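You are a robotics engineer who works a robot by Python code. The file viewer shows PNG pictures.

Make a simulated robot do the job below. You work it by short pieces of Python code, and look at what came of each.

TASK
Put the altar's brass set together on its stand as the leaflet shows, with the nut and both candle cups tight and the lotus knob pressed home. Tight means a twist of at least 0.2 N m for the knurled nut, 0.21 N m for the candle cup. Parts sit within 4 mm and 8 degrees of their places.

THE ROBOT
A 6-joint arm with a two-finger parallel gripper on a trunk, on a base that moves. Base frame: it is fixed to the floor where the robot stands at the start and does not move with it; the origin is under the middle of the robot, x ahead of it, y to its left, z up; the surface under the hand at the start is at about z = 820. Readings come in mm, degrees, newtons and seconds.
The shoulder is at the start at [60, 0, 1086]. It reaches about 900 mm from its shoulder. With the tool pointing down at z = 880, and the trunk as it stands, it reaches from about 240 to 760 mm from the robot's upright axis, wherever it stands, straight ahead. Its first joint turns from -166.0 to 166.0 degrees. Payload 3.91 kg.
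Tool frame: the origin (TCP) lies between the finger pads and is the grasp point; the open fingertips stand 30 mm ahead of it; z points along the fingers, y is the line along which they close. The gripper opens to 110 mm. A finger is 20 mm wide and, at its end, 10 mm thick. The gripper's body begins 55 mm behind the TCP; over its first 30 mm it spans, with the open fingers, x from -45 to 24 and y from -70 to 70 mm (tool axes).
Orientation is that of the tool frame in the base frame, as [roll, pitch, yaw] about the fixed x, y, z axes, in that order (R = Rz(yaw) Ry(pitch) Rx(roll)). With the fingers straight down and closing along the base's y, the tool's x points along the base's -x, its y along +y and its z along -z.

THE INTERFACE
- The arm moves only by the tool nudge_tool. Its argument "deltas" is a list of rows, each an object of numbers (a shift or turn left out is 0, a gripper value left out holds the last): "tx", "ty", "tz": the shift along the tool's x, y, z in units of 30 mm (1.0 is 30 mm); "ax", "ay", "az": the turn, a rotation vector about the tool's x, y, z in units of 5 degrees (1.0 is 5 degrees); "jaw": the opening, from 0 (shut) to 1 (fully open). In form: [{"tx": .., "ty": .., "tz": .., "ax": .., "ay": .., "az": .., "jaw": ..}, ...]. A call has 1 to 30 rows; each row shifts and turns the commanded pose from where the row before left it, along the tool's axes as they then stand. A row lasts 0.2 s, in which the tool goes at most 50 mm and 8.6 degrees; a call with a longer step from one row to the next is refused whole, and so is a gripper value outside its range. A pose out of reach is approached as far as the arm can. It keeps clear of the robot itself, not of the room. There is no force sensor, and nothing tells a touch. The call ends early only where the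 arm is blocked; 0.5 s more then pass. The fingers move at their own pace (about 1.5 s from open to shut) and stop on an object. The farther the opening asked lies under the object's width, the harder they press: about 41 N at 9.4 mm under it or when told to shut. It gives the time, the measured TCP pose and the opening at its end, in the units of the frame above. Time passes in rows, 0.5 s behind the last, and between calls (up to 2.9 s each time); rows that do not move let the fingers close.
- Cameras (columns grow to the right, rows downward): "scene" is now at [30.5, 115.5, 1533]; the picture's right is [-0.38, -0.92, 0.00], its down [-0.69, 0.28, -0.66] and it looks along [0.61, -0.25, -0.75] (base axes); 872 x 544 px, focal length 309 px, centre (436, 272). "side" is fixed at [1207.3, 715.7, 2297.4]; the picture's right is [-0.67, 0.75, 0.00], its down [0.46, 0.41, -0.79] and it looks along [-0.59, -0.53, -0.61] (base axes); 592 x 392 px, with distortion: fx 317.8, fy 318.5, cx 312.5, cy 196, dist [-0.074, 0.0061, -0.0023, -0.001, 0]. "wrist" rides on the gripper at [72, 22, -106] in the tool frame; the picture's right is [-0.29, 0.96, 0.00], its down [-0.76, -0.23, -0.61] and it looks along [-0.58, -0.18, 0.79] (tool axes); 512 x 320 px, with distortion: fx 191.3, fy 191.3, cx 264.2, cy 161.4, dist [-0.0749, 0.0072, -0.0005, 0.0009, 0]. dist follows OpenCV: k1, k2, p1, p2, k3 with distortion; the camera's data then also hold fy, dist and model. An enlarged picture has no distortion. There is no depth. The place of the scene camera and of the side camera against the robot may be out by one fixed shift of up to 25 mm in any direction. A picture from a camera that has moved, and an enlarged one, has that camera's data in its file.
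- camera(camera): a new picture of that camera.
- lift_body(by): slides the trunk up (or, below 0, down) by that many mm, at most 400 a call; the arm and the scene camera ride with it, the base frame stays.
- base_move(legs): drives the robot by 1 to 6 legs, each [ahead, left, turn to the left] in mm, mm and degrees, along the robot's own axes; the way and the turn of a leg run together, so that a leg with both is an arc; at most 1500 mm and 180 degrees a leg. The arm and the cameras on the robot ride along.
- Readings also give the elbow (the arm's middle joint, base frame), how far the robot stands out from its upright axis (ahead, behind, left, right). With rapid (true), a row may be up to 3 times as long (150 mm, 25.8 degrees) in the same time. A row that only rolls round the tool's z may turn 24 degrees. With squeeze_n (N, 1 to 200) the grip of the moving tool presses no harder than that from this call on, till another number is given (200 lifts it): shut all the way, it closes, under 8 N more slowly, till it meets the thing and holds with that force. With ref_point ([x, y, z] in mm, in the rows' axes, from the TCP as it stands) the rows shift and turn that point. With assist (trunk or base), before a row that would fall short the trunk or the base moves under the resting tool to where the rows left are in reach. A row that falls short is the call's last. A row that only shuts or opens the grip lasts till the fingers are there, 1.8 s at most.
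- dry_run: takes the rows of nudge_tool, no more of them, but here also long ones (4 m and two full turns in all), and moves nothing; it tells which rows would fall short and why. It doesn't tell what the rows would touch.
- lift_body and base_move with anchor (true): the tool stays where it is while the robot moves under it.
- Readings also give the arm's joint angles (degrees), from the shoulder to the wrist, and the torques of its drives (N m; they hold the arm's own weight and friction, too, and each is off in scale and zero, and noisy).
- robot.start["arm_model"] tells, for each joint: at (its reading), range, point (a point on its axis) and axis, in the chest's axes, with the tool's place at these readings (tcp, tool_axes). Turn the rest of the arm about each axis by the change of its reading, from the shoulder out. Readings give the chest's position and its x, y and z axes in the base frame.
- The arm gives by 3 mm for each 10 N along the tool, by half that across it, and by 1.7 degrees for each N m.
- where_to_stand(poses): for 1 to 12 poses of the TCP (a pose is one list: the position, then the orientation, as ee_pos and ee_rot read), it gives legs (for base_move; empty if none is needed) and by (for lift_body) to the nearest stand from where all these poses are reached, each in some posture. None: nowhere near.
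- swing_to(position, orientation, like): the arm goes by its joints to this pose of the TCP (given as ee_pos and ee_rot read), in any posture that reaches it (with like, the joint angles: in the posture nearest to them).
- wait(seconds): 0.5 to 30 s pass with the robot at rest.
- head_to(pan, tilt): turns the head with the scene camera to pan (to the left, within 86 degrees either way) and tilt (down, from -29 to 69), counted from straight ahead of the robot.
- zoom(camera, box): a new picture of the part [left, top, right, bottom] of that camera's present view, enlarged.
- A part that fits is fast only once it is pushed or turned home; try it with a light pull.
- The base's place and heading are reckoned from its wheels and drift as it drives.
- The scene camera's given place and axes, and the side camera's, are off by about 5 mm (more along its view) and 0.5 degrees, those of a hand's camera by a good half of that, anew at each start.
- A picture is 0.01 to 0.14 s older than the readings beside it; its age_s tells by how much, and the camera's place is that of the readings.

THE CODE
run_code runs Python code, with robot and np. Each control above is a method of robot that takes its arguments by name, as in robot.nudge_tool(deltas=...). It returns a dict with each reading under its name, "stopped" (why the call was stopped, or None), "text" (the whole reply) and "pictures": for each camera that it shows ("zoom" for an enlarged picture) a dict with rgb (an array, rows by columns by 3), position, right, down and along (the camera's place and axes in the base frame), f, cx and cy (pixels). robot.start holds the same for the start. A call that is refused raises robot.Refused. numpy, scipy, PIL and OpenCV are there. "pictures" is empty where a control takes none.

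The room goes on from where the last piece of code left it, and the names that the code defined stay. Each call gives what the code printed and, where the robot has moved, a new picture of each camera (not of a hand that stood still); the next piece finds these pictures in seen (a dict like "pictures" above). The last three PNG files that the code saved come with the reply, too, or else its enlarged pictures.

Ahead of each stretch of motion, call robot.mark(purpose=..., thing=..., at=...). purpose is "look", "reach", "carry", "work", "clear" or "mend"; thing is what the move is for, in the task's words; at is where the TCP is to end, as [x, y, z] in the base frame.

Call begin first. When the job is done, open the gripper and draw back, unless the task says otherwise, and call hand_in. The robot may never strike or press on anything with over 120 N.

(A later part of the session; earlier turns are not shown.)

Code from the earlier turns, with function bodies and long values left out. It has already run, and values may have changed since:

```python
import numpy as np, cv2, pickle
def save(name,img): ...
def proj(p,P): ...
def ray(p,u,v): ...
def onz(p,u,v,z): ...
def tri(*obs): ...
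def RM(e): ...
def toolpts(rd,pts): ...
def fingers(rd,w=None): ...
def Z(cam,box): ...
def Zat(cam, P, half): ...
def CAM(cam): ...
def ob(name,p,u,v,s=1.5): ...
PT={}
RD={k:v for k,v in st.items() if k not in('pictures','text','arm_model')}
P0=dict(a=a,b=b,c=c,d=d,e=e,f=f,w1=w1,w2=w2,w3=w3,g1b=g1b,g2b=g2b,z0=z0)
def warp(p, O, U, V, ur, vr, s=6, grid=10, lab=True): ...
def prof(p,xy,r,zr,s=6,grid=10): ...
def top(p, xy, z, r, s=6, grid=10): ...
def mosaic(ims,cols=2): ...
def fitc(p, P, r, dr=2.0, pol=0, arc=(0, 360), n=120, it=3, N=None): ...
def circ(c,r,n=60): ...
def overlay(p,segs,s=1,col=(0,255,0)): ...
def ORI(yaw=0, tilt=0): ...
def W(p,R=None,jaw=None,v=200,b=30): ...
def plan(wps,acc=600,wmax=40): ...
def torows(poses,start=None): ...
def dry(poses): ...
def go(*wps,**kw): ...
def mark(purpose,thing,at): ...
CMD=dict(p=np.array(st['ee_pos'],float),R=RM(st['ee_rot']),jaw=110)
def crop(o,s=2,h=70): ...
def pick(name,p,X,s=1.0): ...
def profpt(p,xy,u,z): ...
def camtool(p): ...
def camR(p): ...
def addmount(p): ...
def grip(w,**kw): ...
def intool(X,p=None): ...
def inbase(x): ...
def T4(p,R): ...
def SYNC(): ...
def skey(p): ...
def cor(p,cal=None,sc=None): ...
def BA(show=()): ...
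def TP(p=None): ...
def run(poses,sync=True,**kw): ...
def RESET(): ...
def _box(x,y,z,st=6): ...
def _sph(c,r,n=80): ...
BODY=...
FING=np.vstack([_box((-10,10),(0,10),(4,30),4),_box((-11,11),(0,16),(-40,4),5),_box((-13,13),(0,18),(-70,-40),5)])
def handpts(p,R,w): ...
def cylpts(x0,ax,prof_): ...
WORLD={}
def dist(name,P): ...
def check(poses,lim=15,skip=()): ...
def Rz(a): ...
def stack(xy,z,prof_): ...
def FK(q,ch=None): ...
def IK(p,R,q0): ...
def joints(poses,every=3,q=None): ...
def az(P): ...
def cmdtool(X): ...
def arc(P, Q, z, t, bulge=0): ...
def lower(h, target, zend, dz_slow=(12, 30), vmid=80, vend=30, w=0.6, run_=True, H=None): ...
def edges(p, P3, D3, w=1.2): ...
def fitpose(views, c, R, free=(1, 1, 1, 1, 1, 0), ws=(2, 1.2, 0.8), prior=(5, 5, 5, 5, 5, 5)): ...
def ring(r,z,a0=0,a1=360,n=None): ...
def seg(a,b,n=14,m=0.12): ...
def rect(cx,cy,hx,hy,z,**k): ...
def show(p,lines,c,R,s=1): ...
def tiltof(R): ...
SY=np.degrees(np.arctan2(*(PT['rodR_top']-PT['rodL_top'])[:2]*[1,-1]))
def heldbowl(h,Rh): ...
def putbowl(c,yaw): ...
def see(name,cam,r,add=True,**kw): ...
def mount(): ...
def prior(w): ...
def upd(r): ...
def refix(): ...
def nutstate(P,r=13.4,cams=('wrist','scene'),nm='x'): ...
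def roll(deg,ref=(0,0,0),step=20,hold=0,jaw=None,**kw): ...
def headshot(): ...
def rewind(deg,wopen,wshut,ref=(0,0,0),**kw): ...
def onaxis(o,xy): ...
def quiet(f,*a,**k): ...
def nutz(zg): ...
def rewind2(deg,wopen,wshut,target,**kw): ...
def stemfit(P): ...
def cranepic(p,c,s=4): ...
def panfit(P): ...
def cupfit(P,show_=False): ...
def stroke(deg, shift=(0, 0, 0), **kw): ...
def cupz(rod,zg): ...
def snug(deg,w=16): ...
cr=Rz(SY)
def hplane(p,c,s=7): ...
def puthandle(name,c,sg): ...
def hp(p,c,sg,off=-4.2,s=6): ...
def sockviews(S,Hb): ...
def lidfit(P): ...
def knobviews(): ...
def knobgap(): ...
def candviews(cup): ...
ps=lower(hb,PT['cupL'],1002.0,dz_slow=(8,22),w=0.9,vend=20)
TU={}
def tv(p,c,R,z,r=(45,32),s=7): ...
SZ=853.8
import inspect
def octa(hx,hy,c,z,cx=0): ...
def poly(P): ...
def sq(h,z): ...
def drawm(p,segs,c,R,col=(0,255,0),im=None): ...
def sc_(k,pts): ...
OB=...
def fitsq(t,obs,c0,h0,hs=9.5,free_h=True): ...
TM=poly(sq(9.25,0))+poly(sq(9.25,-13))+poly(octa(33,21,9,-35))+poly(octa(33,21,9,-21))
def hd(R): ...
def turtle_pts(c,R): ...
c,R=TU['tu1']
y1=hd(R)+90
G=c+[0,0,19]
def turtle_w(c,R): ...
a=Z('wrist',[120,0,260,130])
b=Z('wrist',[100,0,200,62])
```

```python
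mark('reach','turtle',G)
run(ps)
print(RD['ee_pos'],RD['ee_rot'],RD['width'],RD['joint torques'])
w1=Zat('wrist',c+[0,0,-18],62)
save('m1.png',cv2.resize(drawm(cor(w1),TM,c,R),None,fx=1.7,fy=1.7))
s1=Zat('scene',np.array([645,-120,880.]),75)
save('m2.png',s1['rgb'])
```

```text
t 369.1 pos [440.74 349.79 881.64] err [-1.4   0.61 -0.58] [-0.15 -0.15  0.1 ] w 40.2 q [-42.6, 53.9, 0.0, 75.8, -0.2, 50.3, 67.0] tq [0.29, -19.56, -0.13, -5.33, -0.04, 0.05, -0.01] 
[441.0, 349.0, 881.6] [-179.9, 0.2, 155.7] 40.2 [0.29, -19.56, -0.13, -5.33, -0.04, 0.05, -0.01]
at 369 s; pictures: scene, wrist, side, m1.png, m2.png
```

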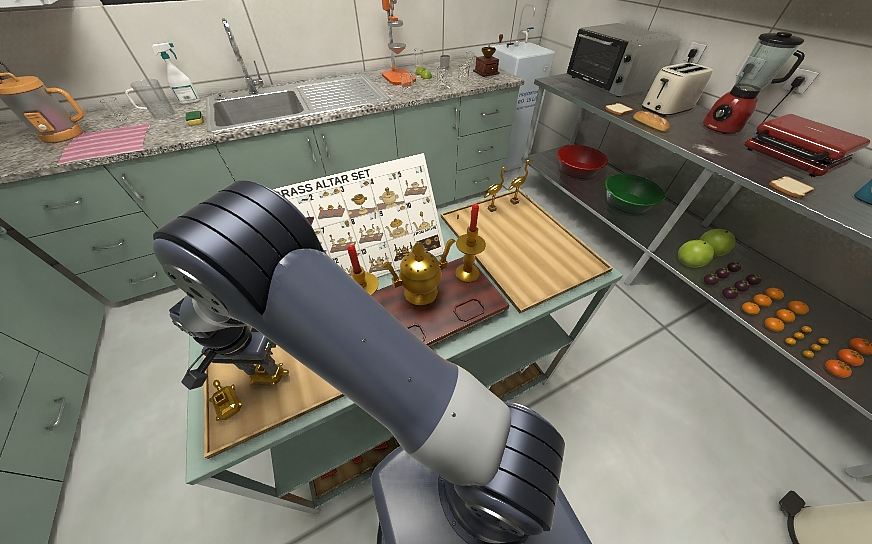

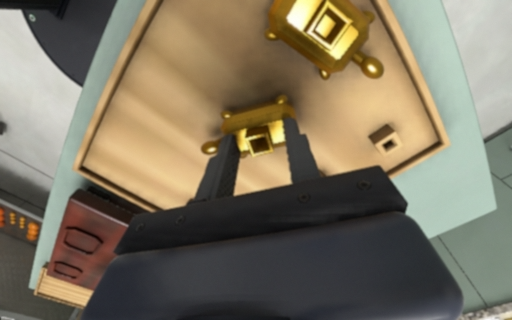

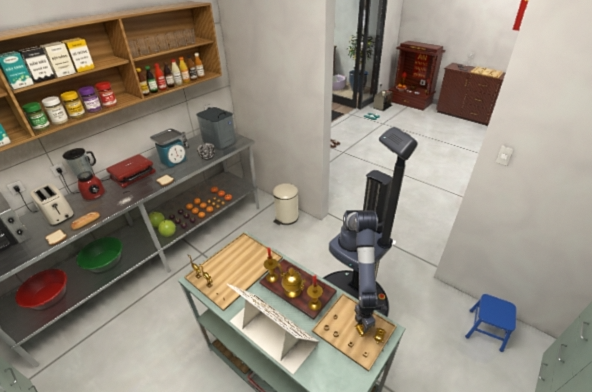

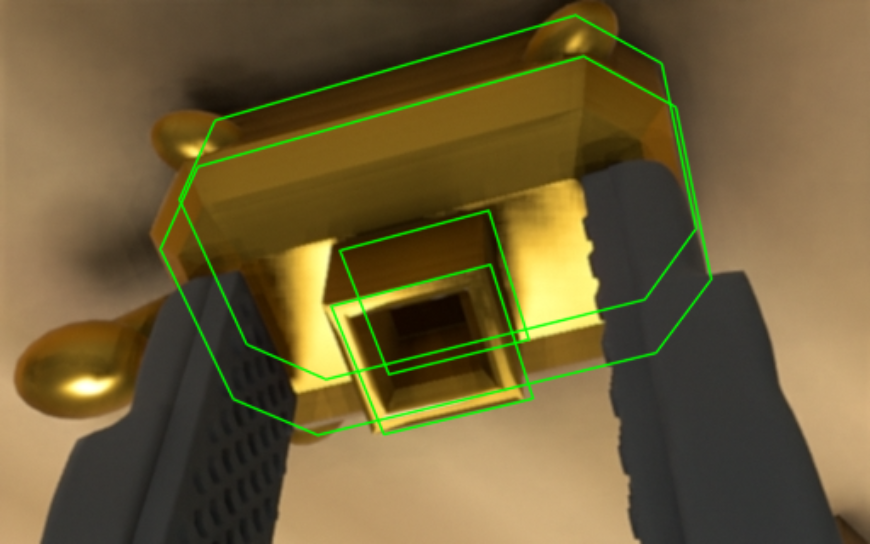

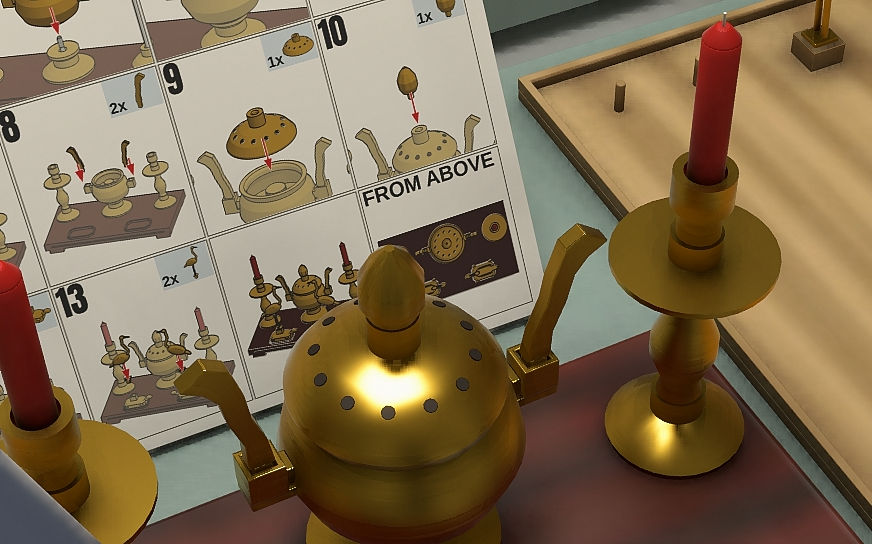

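```python
a=Zat('scene',np.array([660,-10,860.]),1) if False else None
pS=CAM('scene')
z1=Z('scene',[376,240,446,284]) 
save('m1.png',z1['rgb'])
grip(8,squeeze_n=200)
print(RD['width'],RD['ee_pos'])
w1=Zat('wrist',c+[0,0,-18],62)
def tulines():
    L=rect(0,0,9.25,9.25,0)
    return L
save('m2.png',cv2.resize(drawm(cor(w1),TM,c,R),None,fx=1.7,fy=1.7))
P0['tu1_held']=w1
```

```text
t 369.8 pos [441.18 349.68 881.76] err [-0.9   0.48 -0.38] [-0.18 -0.12  0.08] w 18.6 q [-42.5, 53.9, 0.0, 75.7, -0.2, 50.4, 67.0] tq [-0.05, -19.89, -0.18, -5.41, -0.09, 0.13, 0.05] 
18.6 [441.3, 348.9, 881.6]
at 370 s; pictures: scene, wrist, side, m1.png, m2.png
```

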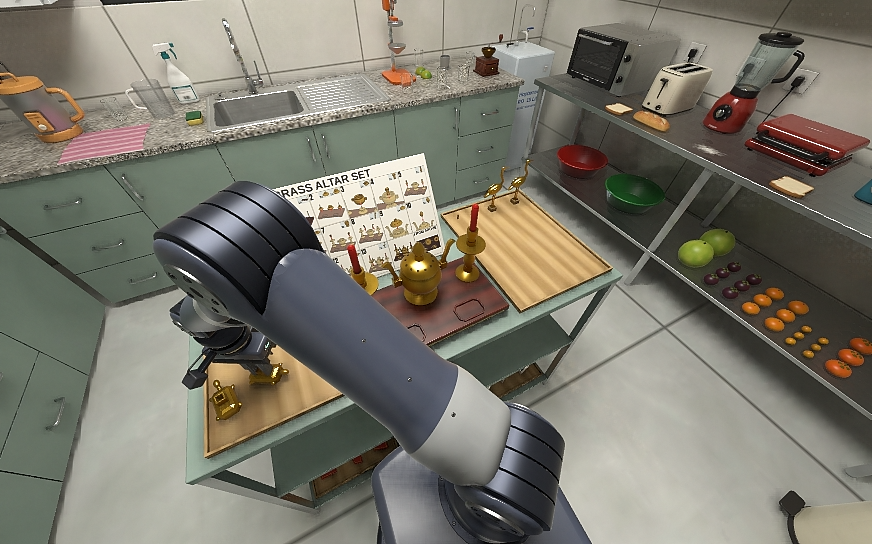

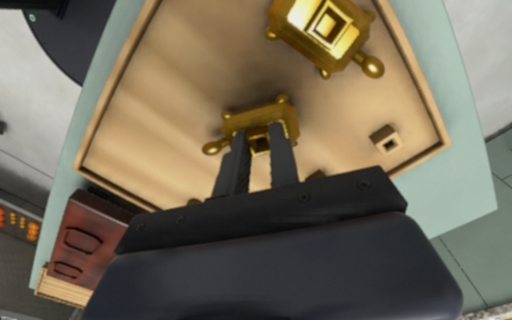

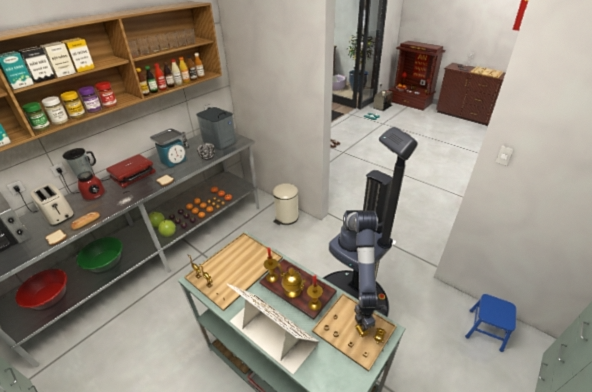

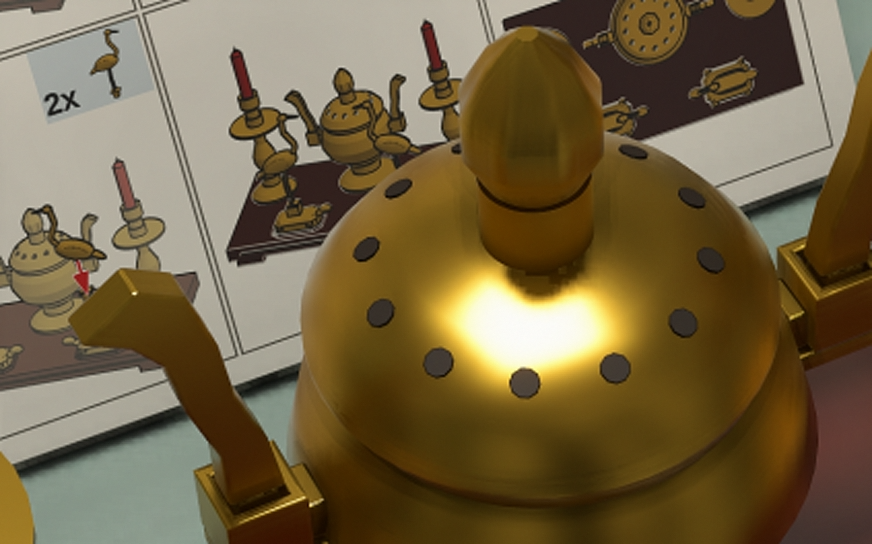

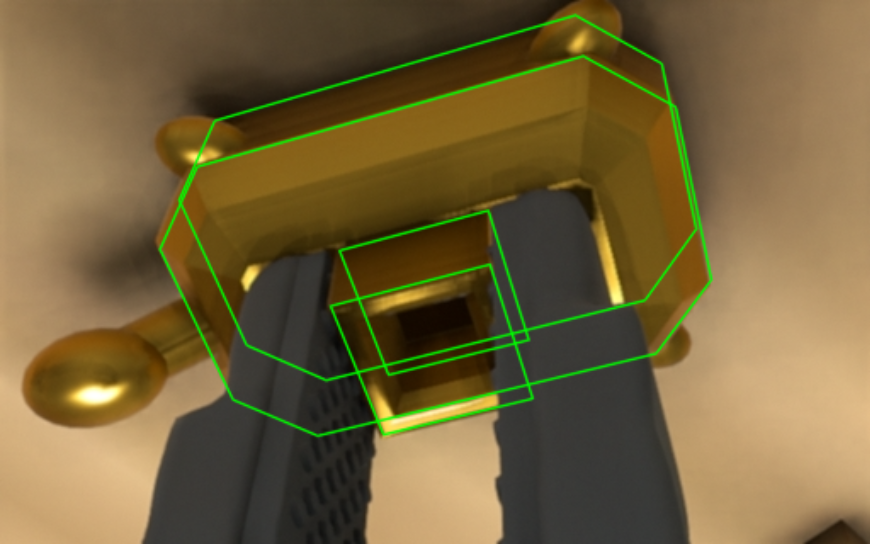

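```python
P0['tu2_w3']=Zat('wrist',TU['tu2'][0]+[0,0,-15],60)
P0['cr_sc3']=Zat('scene',np.array([787,-475,915.]),105)
save('m1.png',cv2.resize(drawm(cor(P0['tu2_w3']),TM,*TU['tu2']),None,fx=1.7,fy=1.7))
save('m2.png',P0['cr_sc3']['rgb'])
print(TP())
h=intool(c); print(h)
Rt=TP()[1] if isinstance(TP(),tuple) else None
RhT=CMD['R'].T@R; print(RhT)
del WORLD['tu1']
HELD=np.array([intool(x_) for x_ in turtle_pts(c,R)])
PK={'L':PT['rodC'][:3]*0 if False else None}
rodC=np.array([510.4,-51.7,SZ])
PK={'L':rodC+cr@np.array([-107.7,85,0]),'R':rodC+cr@np.array([-107.7,-85,0])}
print(PK,SZ,SY)
Rp=ORI(SY+ (y1-(hd(R)+90)),0)
Tg=PK['L']+[0,0,35.2+14]-Rp@h
print(Tg)
p0=CMD['p']
wps=[W(p0+[0,0,55],None,None,v=110,b=35),W([385,170,945],ORI(-8,0),None,v=200,b=60),W([Tg[0],Tg[1],945],Rp,None,v=170,b=15),W(Tg,Rp,None,v=60)]
ps=plan(wps); print(len(ps)); check(ps); joints(ps); dry(ps);
```

```text
(array([441.18, 349.68, 881.76]), array([[-0.91,  0.41,  0.  ],
       [ 0.41,  0.91, -0.  ],
       [-0.  , -0.  , -1.  ]]))
[-1.02 -0.03 18.55]
[[ 0. -1. -0.]
 [-1. -0. -0.]
 [ 0.  0. -1.]]
{'L': array([395.57,  23.39, 853.8 ]), 'R': array([ 410.68, -145.94,  853.8 ])} 853.8 5.100002847669454
[394.55  23.32 921.55]
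14
clearance (of 14 rows): {('held', 'tray'): (13.4, 0), ('held', 'stand'): (14.9, 13)}
0 [-42.  53.  75.   0.  52.  67.] 
3 [-39.  43.  85.   0.  53.  59.] 
6 [-29.  32. 103.   0.  45.  39.] 
9 [-14.  28. 111.   0.  41.  15.] 
12 [ -4.  29. 113.   0.  38.  -1.] 
13 [ -4.  31. 113.   0.  37.  -1.] 
min [-42.  27.  75.   0.  37.  -1.] max [ -4.  53. 113.   0.  55.  67.] step [6. 4. 7. 0. 3. 9.]
14 rows; every row is in reach
at 370 s; pictures: scene, wrist, side, m1.png, m2.png
```

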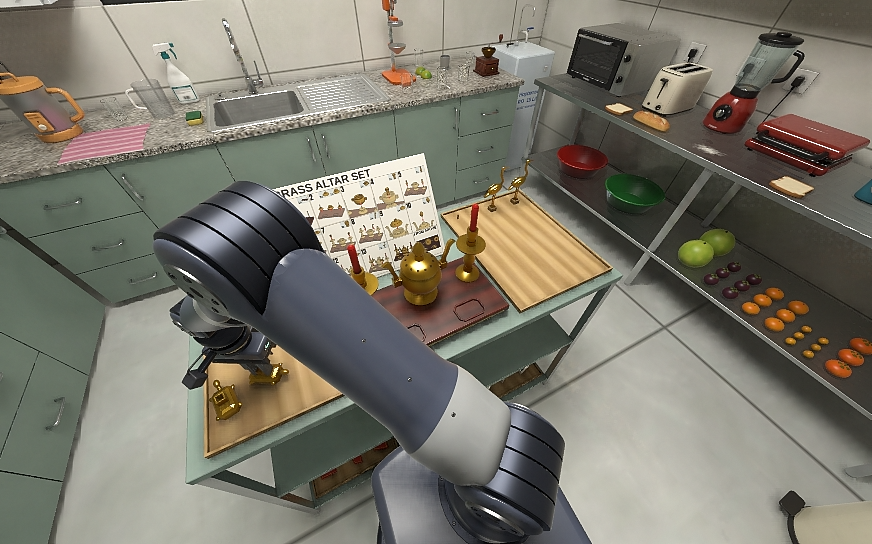

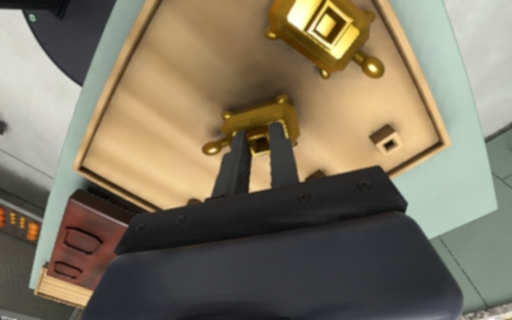

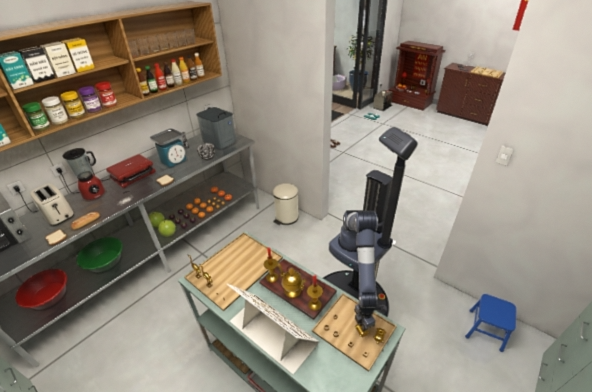

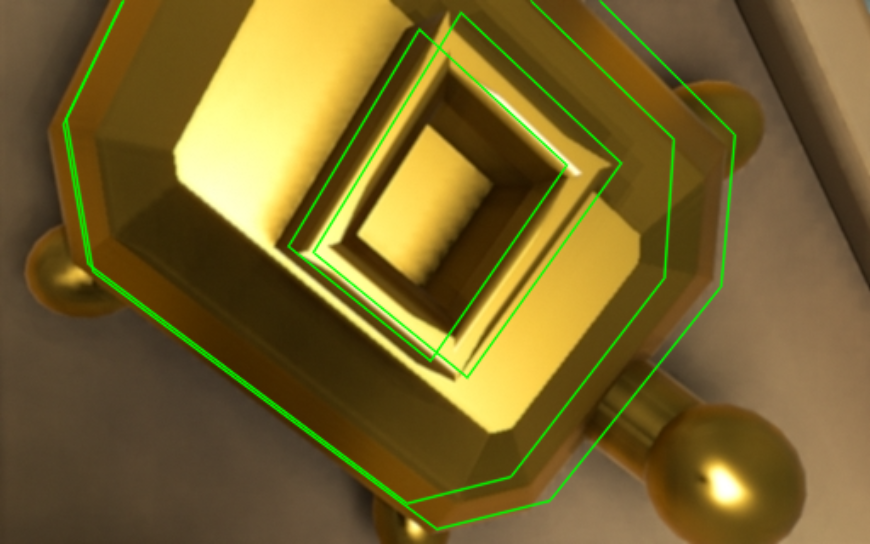

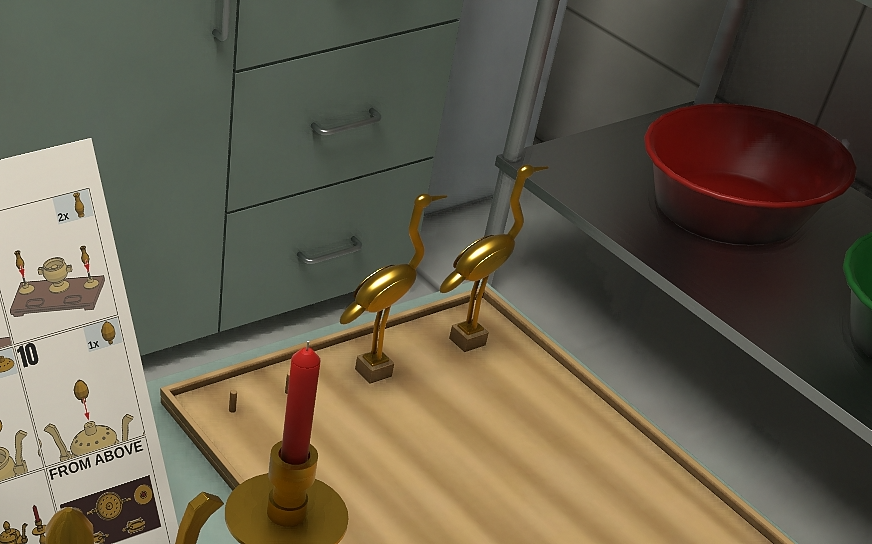

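```python
mark('carry','turtle',Tg-[0,0,14])
run(ps)
w=Zat('wrist',PK['L']+[0,0,12],66)
def pocket(z=4.5): return poly(octa(35,23,9.6,z))+poly(octa(38.5,26.5,11.5,z))
Rpk=Rz(SY-90)
cn=inbase(h); Rn=TP()[1]@RhT
im=drawm(cor(w),pocket(),PK['L'],Rpk,(0,255,255)); im=drawm(cor(w),TM,cn,Rn,im=im)
save('m1.png',cv2.resize(im,None,fx=1.7,fy=1.7)); save('m2.png',cv2.resize(w['rgb'],None,fx=1.7,fy=1.7))
print(cn,hd(Rn))
sd=Zat('side',PK['L']+[0,0,15],70)
im=drawm(cor(sd),pocket(),PK['L'],Rpk,(0,255,255)); im=drawm(cor(sd),TM,cn,Rn,im=im); save('m3.png',im)
```

```text
t 373.0 pos [395.03  22.32 921.15] err [ 0.48 -1.01 -0.4 ] [ 0.11 -0.06 -0.22] w 18.6 q [-3.7, 30.5, 0.0, 113.1, 0.2, 36.3, -1.4] tq [-0.12, -13.52, -0.56, -5.15, -0.1, 0.26, 0.08] 
[396.07  22.41 902.6 ] -85.12880015257977
at 373 s; pictures: scene, wrist, side, m1.png, m2.png, m3.png
```

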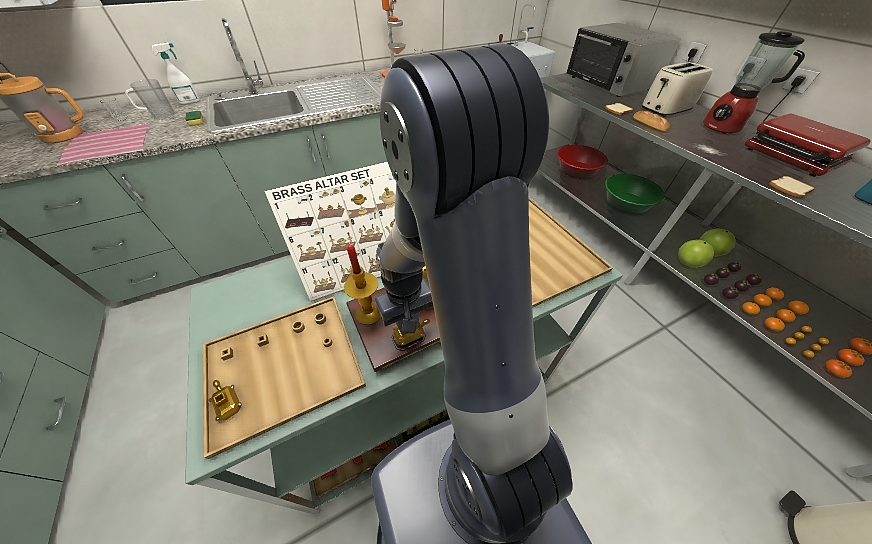

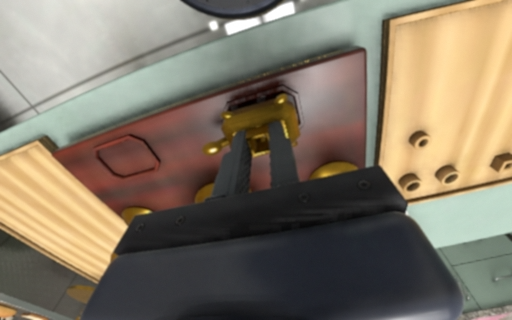

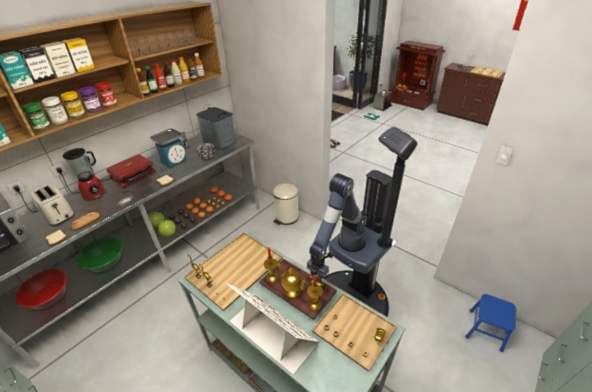

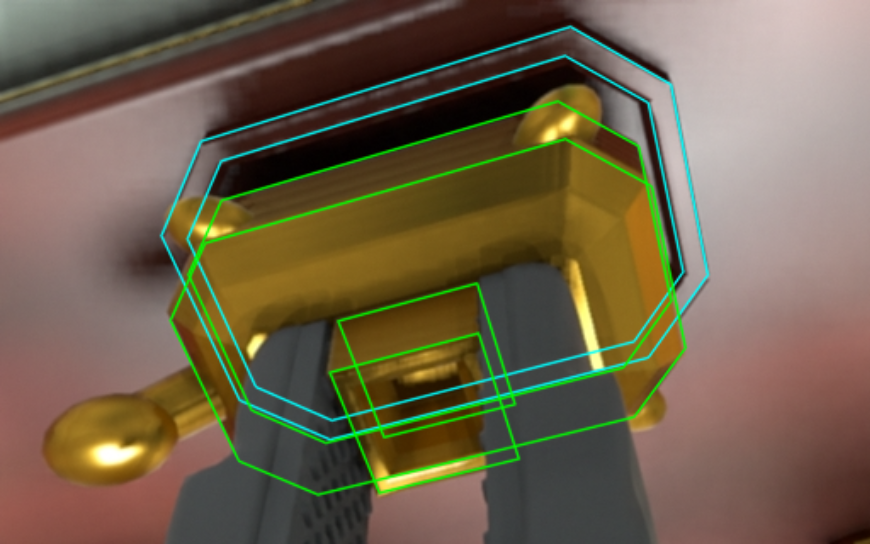

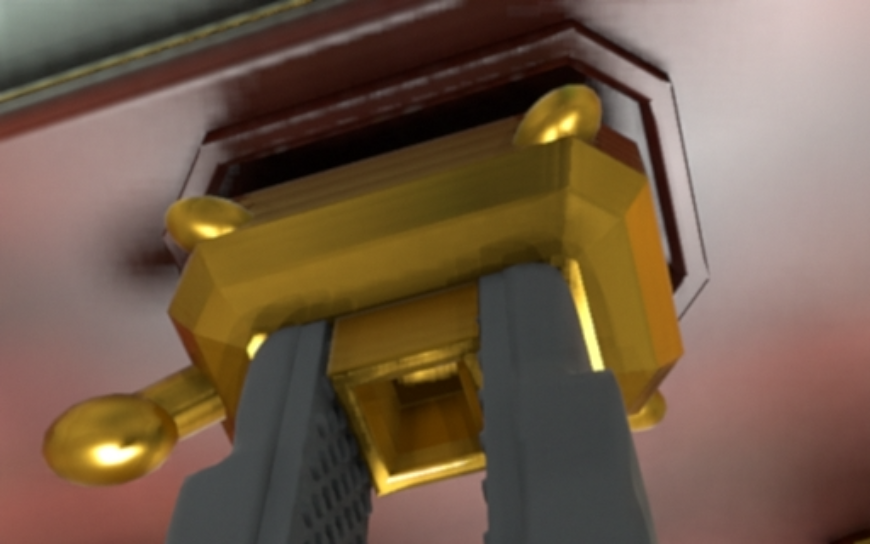

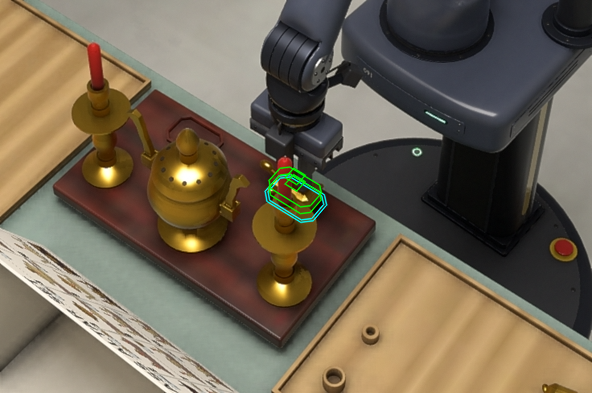

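```python
PK['L']=np.array([395.1,23.5,SZ])
d=PK['L']-cn; print(d, CMD['p'], TP()[0])
tgt=PK['L']+[0,0,35.2]-CMD['R']@h
print(tgt)
run(plan([W(tgt+[0,0,7],None,None,v=35,b=2),W(tgt+[0,0,-1.2],None,None,v=25)]),sync=False)
cn=inbase(h); Rn=TP()[1]@RhT; print(cn,hd(Rn))
w=Zat('wrist',PK['L']+[0,0,12],66)
im=drawm(cor(w),pocket(),PK['L'],Rpk,(0,255,255)); im=drawm(cor(w),TM,cn,Rn,im=im)
save('m1.png',cv2.resize(im,None,fx=1.7,fy=1.7)); 
sc1=Zat('scene',PK['L']+[0,0,12],55); save('m2.png',sc1['rgb'])
```

```text
[ -0.97   1.09 -48.8 ] [394.55  23.24 921.47] [395.03  22.32 921.15]
[394.08  23.43 907.55]
t 373.9 pos [393.93  23.97 907.46] err [-0.15  0.54  1.11] [ 0.24 -0.23 -0.29] w 18.6 q [-3.8, 32.7, 0.0, 113.4, 0.2, 33.7, -1.2] tq [0.55, -11.9, -0.23, -3.67, -0.29, 0.37, 0.09] 
[395.02  24.11 888.92] -85.1979204591727
at 374 s; pictures: scene, wrist, side, m1.png, m2.png
```

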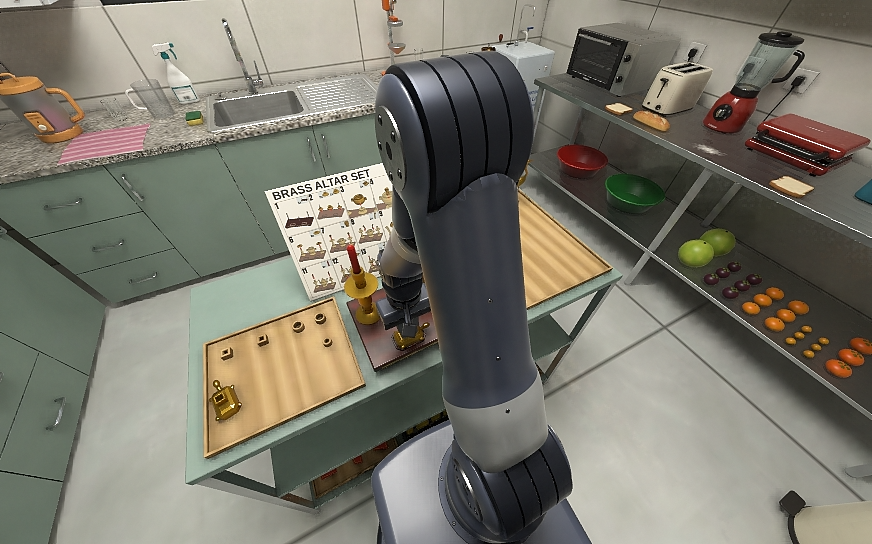

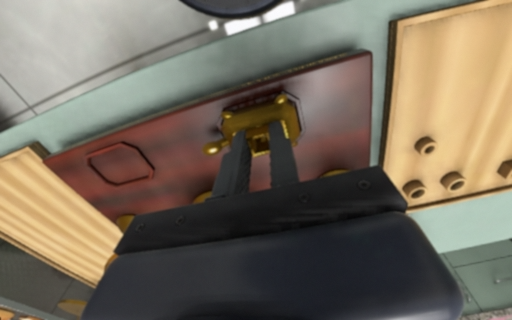

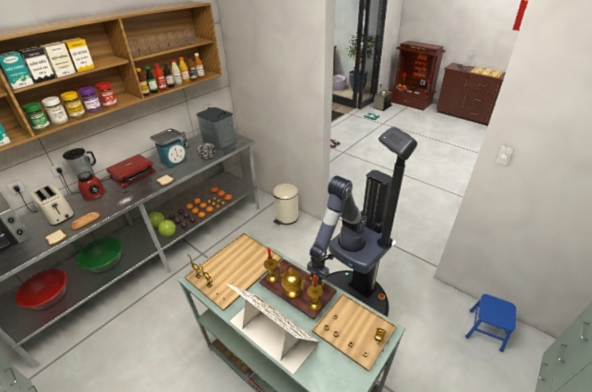

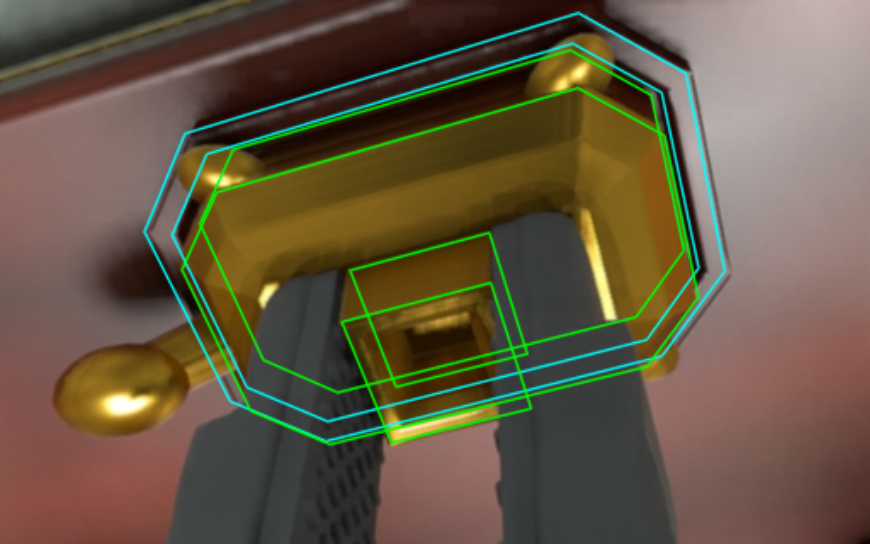

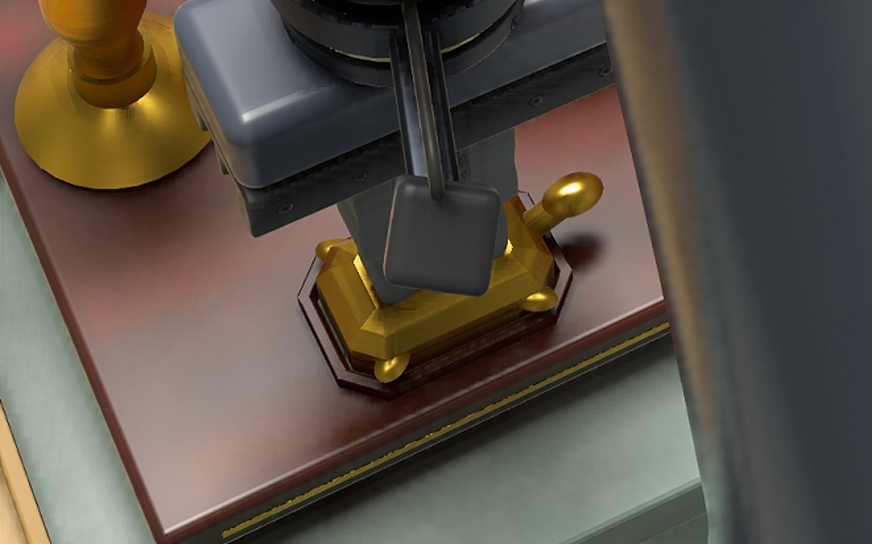

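```python
TU['L']=(cn.copy(),Rn.copy())
OB['tu2']['tu2_w3']=[(x_*654/870,y_*408/544) for x_,y_ in [(447,13),(615,165),(457,378),(298,251)]]
x,f=fitsq('tu2',OB['tu2'],TU['tu2'][0],18.,9.25); print(x,np.round(f,2))
c=x[:3].copy(); c[2]=863.2; R=Rz(x[3]); TU['tu2']=(c,R); WORLD['tu2']=turtle_w(c,R)
WORLD['tuL']=turtle_w(*TU['L']); HELD=None
y2=hd(R)-90; G=c+[0,0,19]
p0=CMD['p'].copy()
mark('clear','turtle',p0+[0,0,40])
grip(36)
wps=[W(p0+[0,0,42],None,38,v=130,b=25),W([385,170,955],ORI(-18,0),40,v=240,b=70),W([G[0],G[1],945],ORI(y2,0),40,v=240,b=30),W(G+[0,0,20],ORI(y2,0),40,v=120,b=5),W(G,ORI(y2,0),40,v=50)]
ps=plan(wps); print(len(ps)); ck=check(ps); joints(ps)
assert all(v[0]>1.5 for k,v in ck.items() if k[1] not in ('tuL','tu2')) 
mark('reach','turtle',G)
run(ps)
w1=Zat('wrist',c+[0,0,-18],62)
save('m1.png',cv2.resize(drawm(cor(w1),TM,c,R),None,fx=1.7,fy=1.7))
```

```text
[408.24 432.12 862.86  18.02   9.38] [ 0.46 -0.99 -0.94 -0.54  0.06 -0.21 -0.56 -0.05 -0.76  0.69 -0.2   0.68
 -0.55  0.17 -0.85  0.04  0.03]
t 374.4 pos [393.11  23.21 905.88] err [-0.97 -0.22 -0.47] [ 0.02 -0.11  0.21] w 35.5 q [-3.8, 32.9, 0.0, 113.6, 0.1, 33.4, -1.6] tq [0.28, -11.97, -0.19, -3.76, 0.04, 0.11, 0.04] 
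16
clearance (of 16 rows): {('finger', 'tuL'): (6.7, 0), ('finger', 'tu2'): (2.0, 15)}
0 [ -4.  31. 113.   0.  36.  -1.] 
3 [-19.  27. 110.   0.  43.  28.] 
6 [-36.  34.  98.   0.  48.  69.] 
9 [-46.  44.  80.   0.  56. 103.] 
12 [-51.  55.  66.   0.  59. 123.] 
15 [-51.  58.  66.   0.  56. 123.] 
min [-51.  27.  66.   0.  36.  -1.] max [ -4.  58. 113.   0.  61. 123.] step [ 8.  4.  7.  0.  4. 15.]
t 378.0 pos [408.32 432.86 881.79] err [ 0.07  0.74 -0.41] [-0.15 -0.14 -0.13] w 39.4 q [-51.1, 58.3, 0.0, 66.2, -0.3, 55.4, 123.4] tq [0.07, -21.22, -0.47, -5.75, -0.03, 0.07, 0.03]
at 378 s; pictures: scene, wrist, side, m1.png
```

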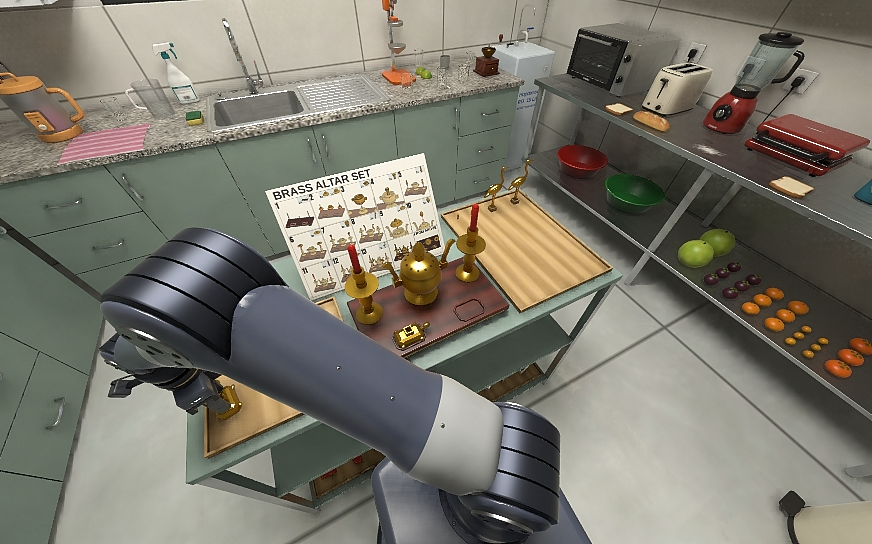

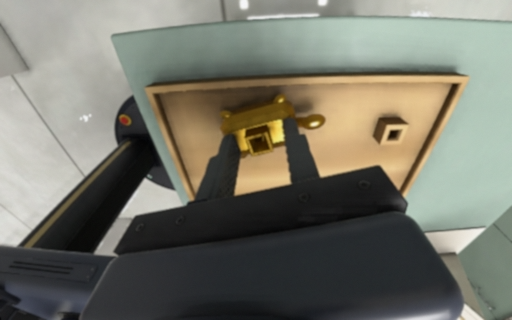

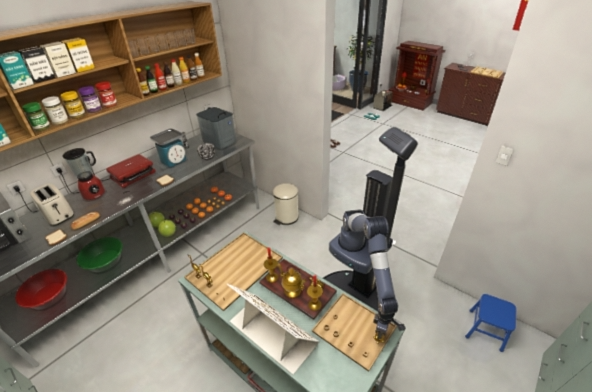

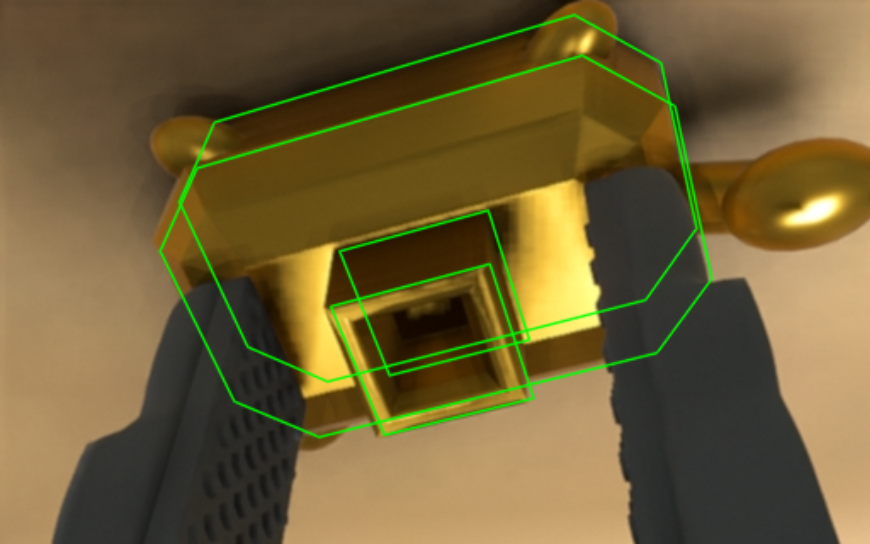

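```python
P0['tuL_s']=Zat('scene',PK['L']+[0,0,15],50)
save('m3.png',drawm(cor(P0['tuL_s']),TM,*TU['L']))
grip(8)
w1=Zat('wrist',c+[0,0,-18],62)
save('m1.png',cv2.resize(drawm(cor(w1),TM,c,R),None,fx=1.7,fy=1.7))
assert 16<RD['width']<21
h=intool(c); h[1]=0; print(h)
RhT=np.array([[0,1,0],[1,0,0],[0,0,-1.]]); print(CMD['R'].T@R)
del WORLD['tu2']
HELD=np.array([intool(x_) for x_ in turtle_pts(c,R)])
PK['R']=np.array([410.3,-145.8,SZ])
Rp=ORI(SY,0); print(hd(Rp@RhT))
Tg=PK['R']+[0,0,35.2+14]-Rp@h
p0=CMD['p'].copy()
wps=[W(p0+[0,0,60],None,None,v=110,b=40),W([380,170,968],ORI(-35,0),None,v=220,b=70),W([385,-40,968],ORI(-6,0),None,v=220,b=50),W([Tg[0],Tg[1],950],Rp,None,v=170,b=18),W(Tg,Rp,None,v=60)]
ps=plan(wps); print(len(ps)); ck=check(ps); joints(ps)
assert all(v[0]>8 for k,v in ck.items())
mark('carry','turtle',Tg-[0,0,14])
run(ps)
w=Zat('wrist',PK['R']+[0,0,12],66)
cn=inbase(h); Rn=TP()[1]@RhT; print(cn,hd(Rn))
im=drawm(cor(w),pocket(),PK['R'],Rpk,(0,255,255)); im=drawm(cor(w),TM,cn,Rn,im=im)
save('m2.png',mosaic([cv2.resize(im,None,fx=1.7,fy=1.7),cv2.resize(w['rgb'],None,fx=1.7,fy=1.7)],1))
```

```text
t 378.8 pos [408.48 432.71 882.05] err [ 0.15  0.56 -0.04] [-0.22 -0.13 -0.13] w 18.8 q [-51.1, 58.3, 0.0, 66.1, -0.3, 55.6, 123.3] tq [-0.07, -21.12, -0.48, -6.19, -0.05, 0.18, 0.02] 
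[-0.41  0.   18.85]
[[ 0.  1. -0.]
 [ 1. -0.  0.]
 [ 0. -0. -1.]]
95.10000284766946
20
clearance (of 20 rows): {('held', 'tray'): (12.8, 0), ('held', 'stand'): (14.9, 19)}
0 [-51.  57.  66.   0.  57. 123.] 
3 [-49.  48.  74.   0.  58. 115.] 
6 [-38.  35.  95.   0.  50.  87.] 
9 [-23.  25. 109.   0.  46.  53.] 
12 [ -1.  22. 113.   0.  45.  13.] 
15 [ 17.  27. 108.   0.  45. -17.] 
18 [ 23.  34. 104.   0.  42. -28.] 
19 [ 23.  35. 105.   0.  41. -28.] 
min [-51.  22.  66.   0.  41. -28.] max [ 23.  57. 113.   0.  60. 123.] step [ 8.  5.  8.  0.  3. 14.]
t 383.9 pos [ 409.72 -145.33  922.  ] err [-0.17  0.51  0.16] [ 0.2  -0.12  0.17] w 18.5 q [22.8, 34.7, 0.0, 104.8, 0.4, 40.4, -28.3] tq [-0.35, -14.73, -0.31, -5.19, -0.07, 0.17, 0.06] 
[ 410.16 -145.22  903.16] 95.27509970066558
at 384 s; pictures: scene, wrist, side, m3.png, m1.png, m2.png
```

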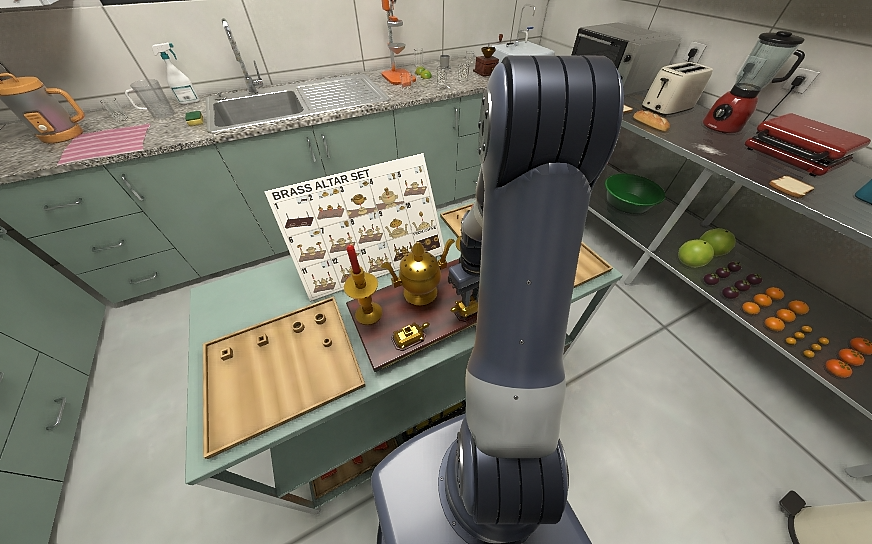

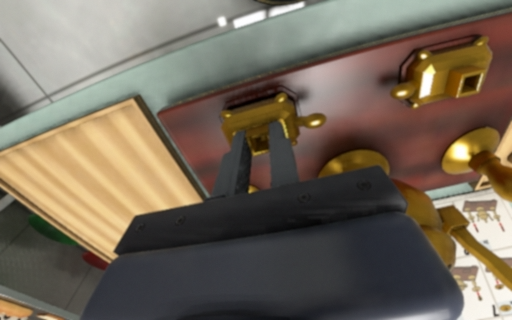

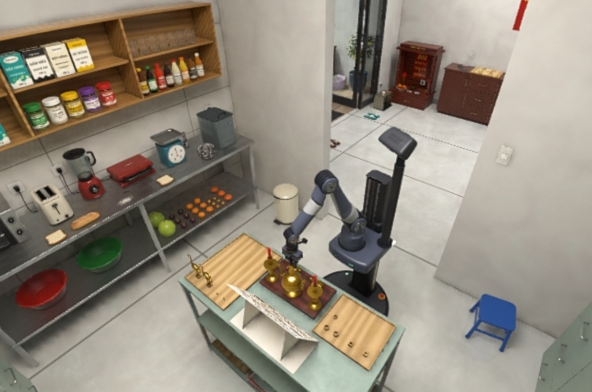

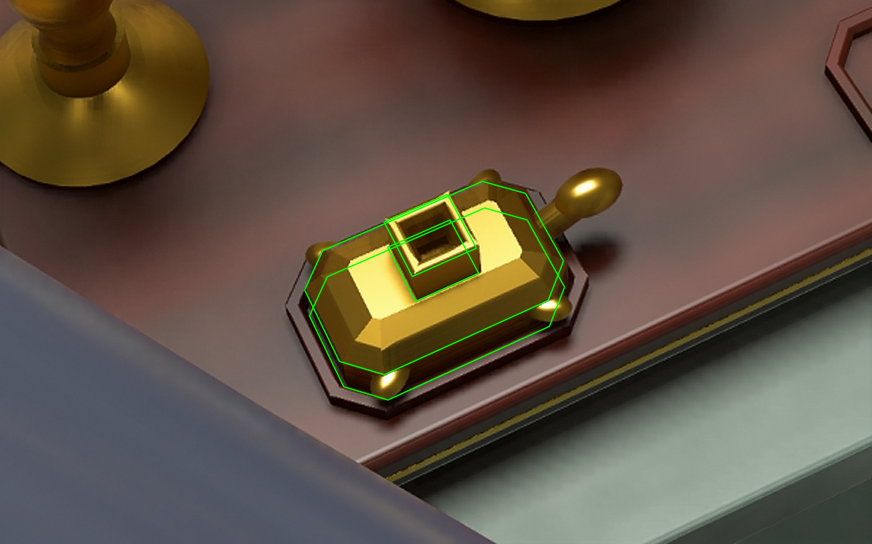

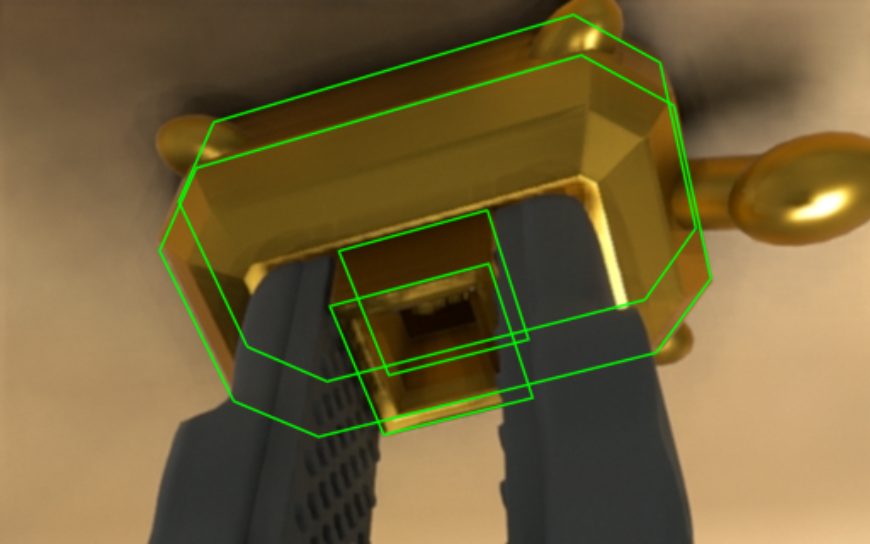

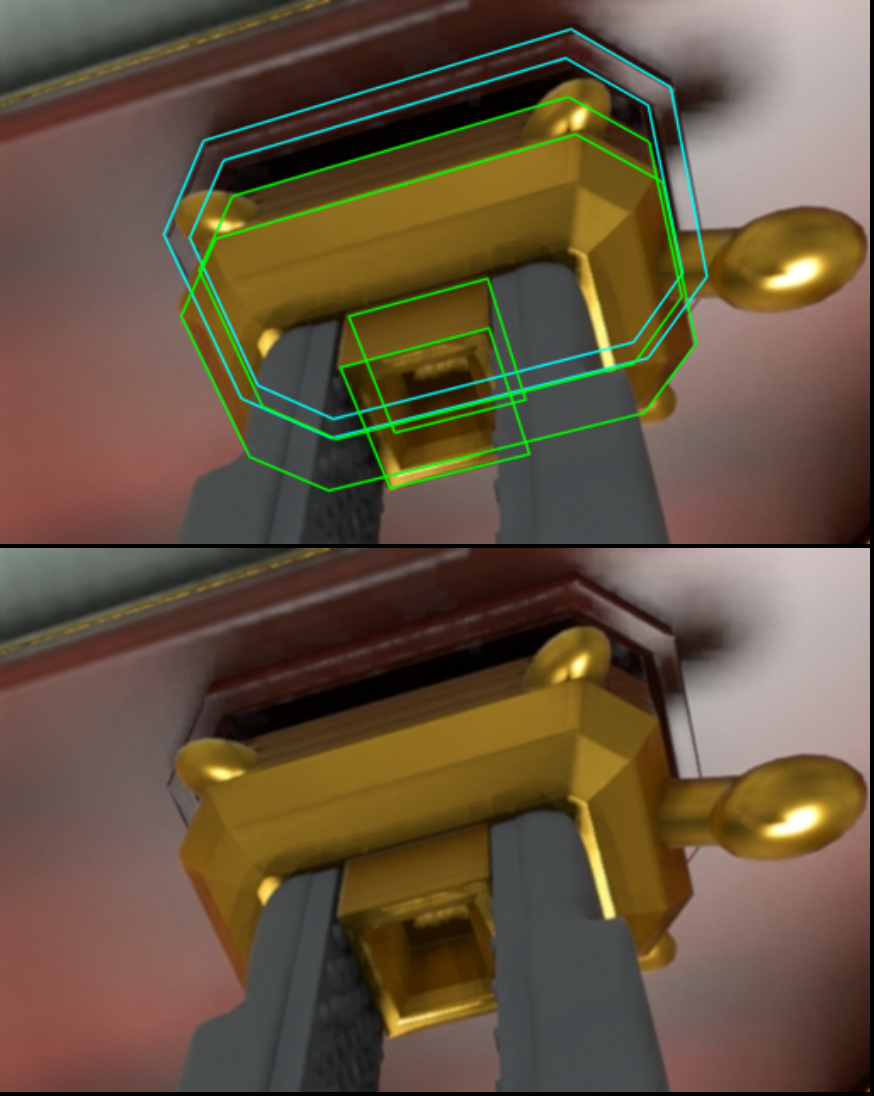

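```python
PK['R']=np.array([410.2,-145.4,SZ])
P0['tuL_w']=Zat('wrist',TU['L'][0]+[0,0,-12],55)
tgt=PK['R']+[0,0,35.2]-CMD['R']@h
run(plan([W(tgt+[0,0,7],None,None,v=35,b=2),W(tgt+[0,0,-1.2],None,None,v=25)]),sync=False)
cn=inbase(h); Rn=TP()[1]@RhT; print(cn,hd(Rn))
w=Zat('wrist',PK['R']+[0,0,12],66)
im=drawm(cor(w),pocket(),PK['R'],Rpk,(0,255,255)); im=drawm(cor(w),TM,cn,Rn,im=im)
save('m1.png',mosaic([cv2.resize(im,None,fx=1.7,fy=1.7),cv2.resize(w['rgb'],None,fx=1.7,fy=1.7)],1))
save('m2.png',cv2.resize(drawm(cor(P0['tuL_w']),TM,*TU['L']),None,fx=1.7,fy=1.7))
sd=Zat('side',PK['R']+[0,0,15],45); save('m3.png',sd['rgb'])
```

```text
t 384.7 pos [ 409.65 -145.35  907.76] err [-0.13  0.09  1.11] [ 0.06 -0.28  0.11] w 18.5 q [22.8, 36.6, 0.0, 105.1, 0.3, 38.0, -28.3] tq [0.09, -13.04, -0.6, -3.53, 0.17, 0.33, 0.03] 
[ 410.16 -145.29  888.91] 95.21038408418966
at 385 s; pictures: scene, wrist, side, m1.png, m2.png, m3.png
```

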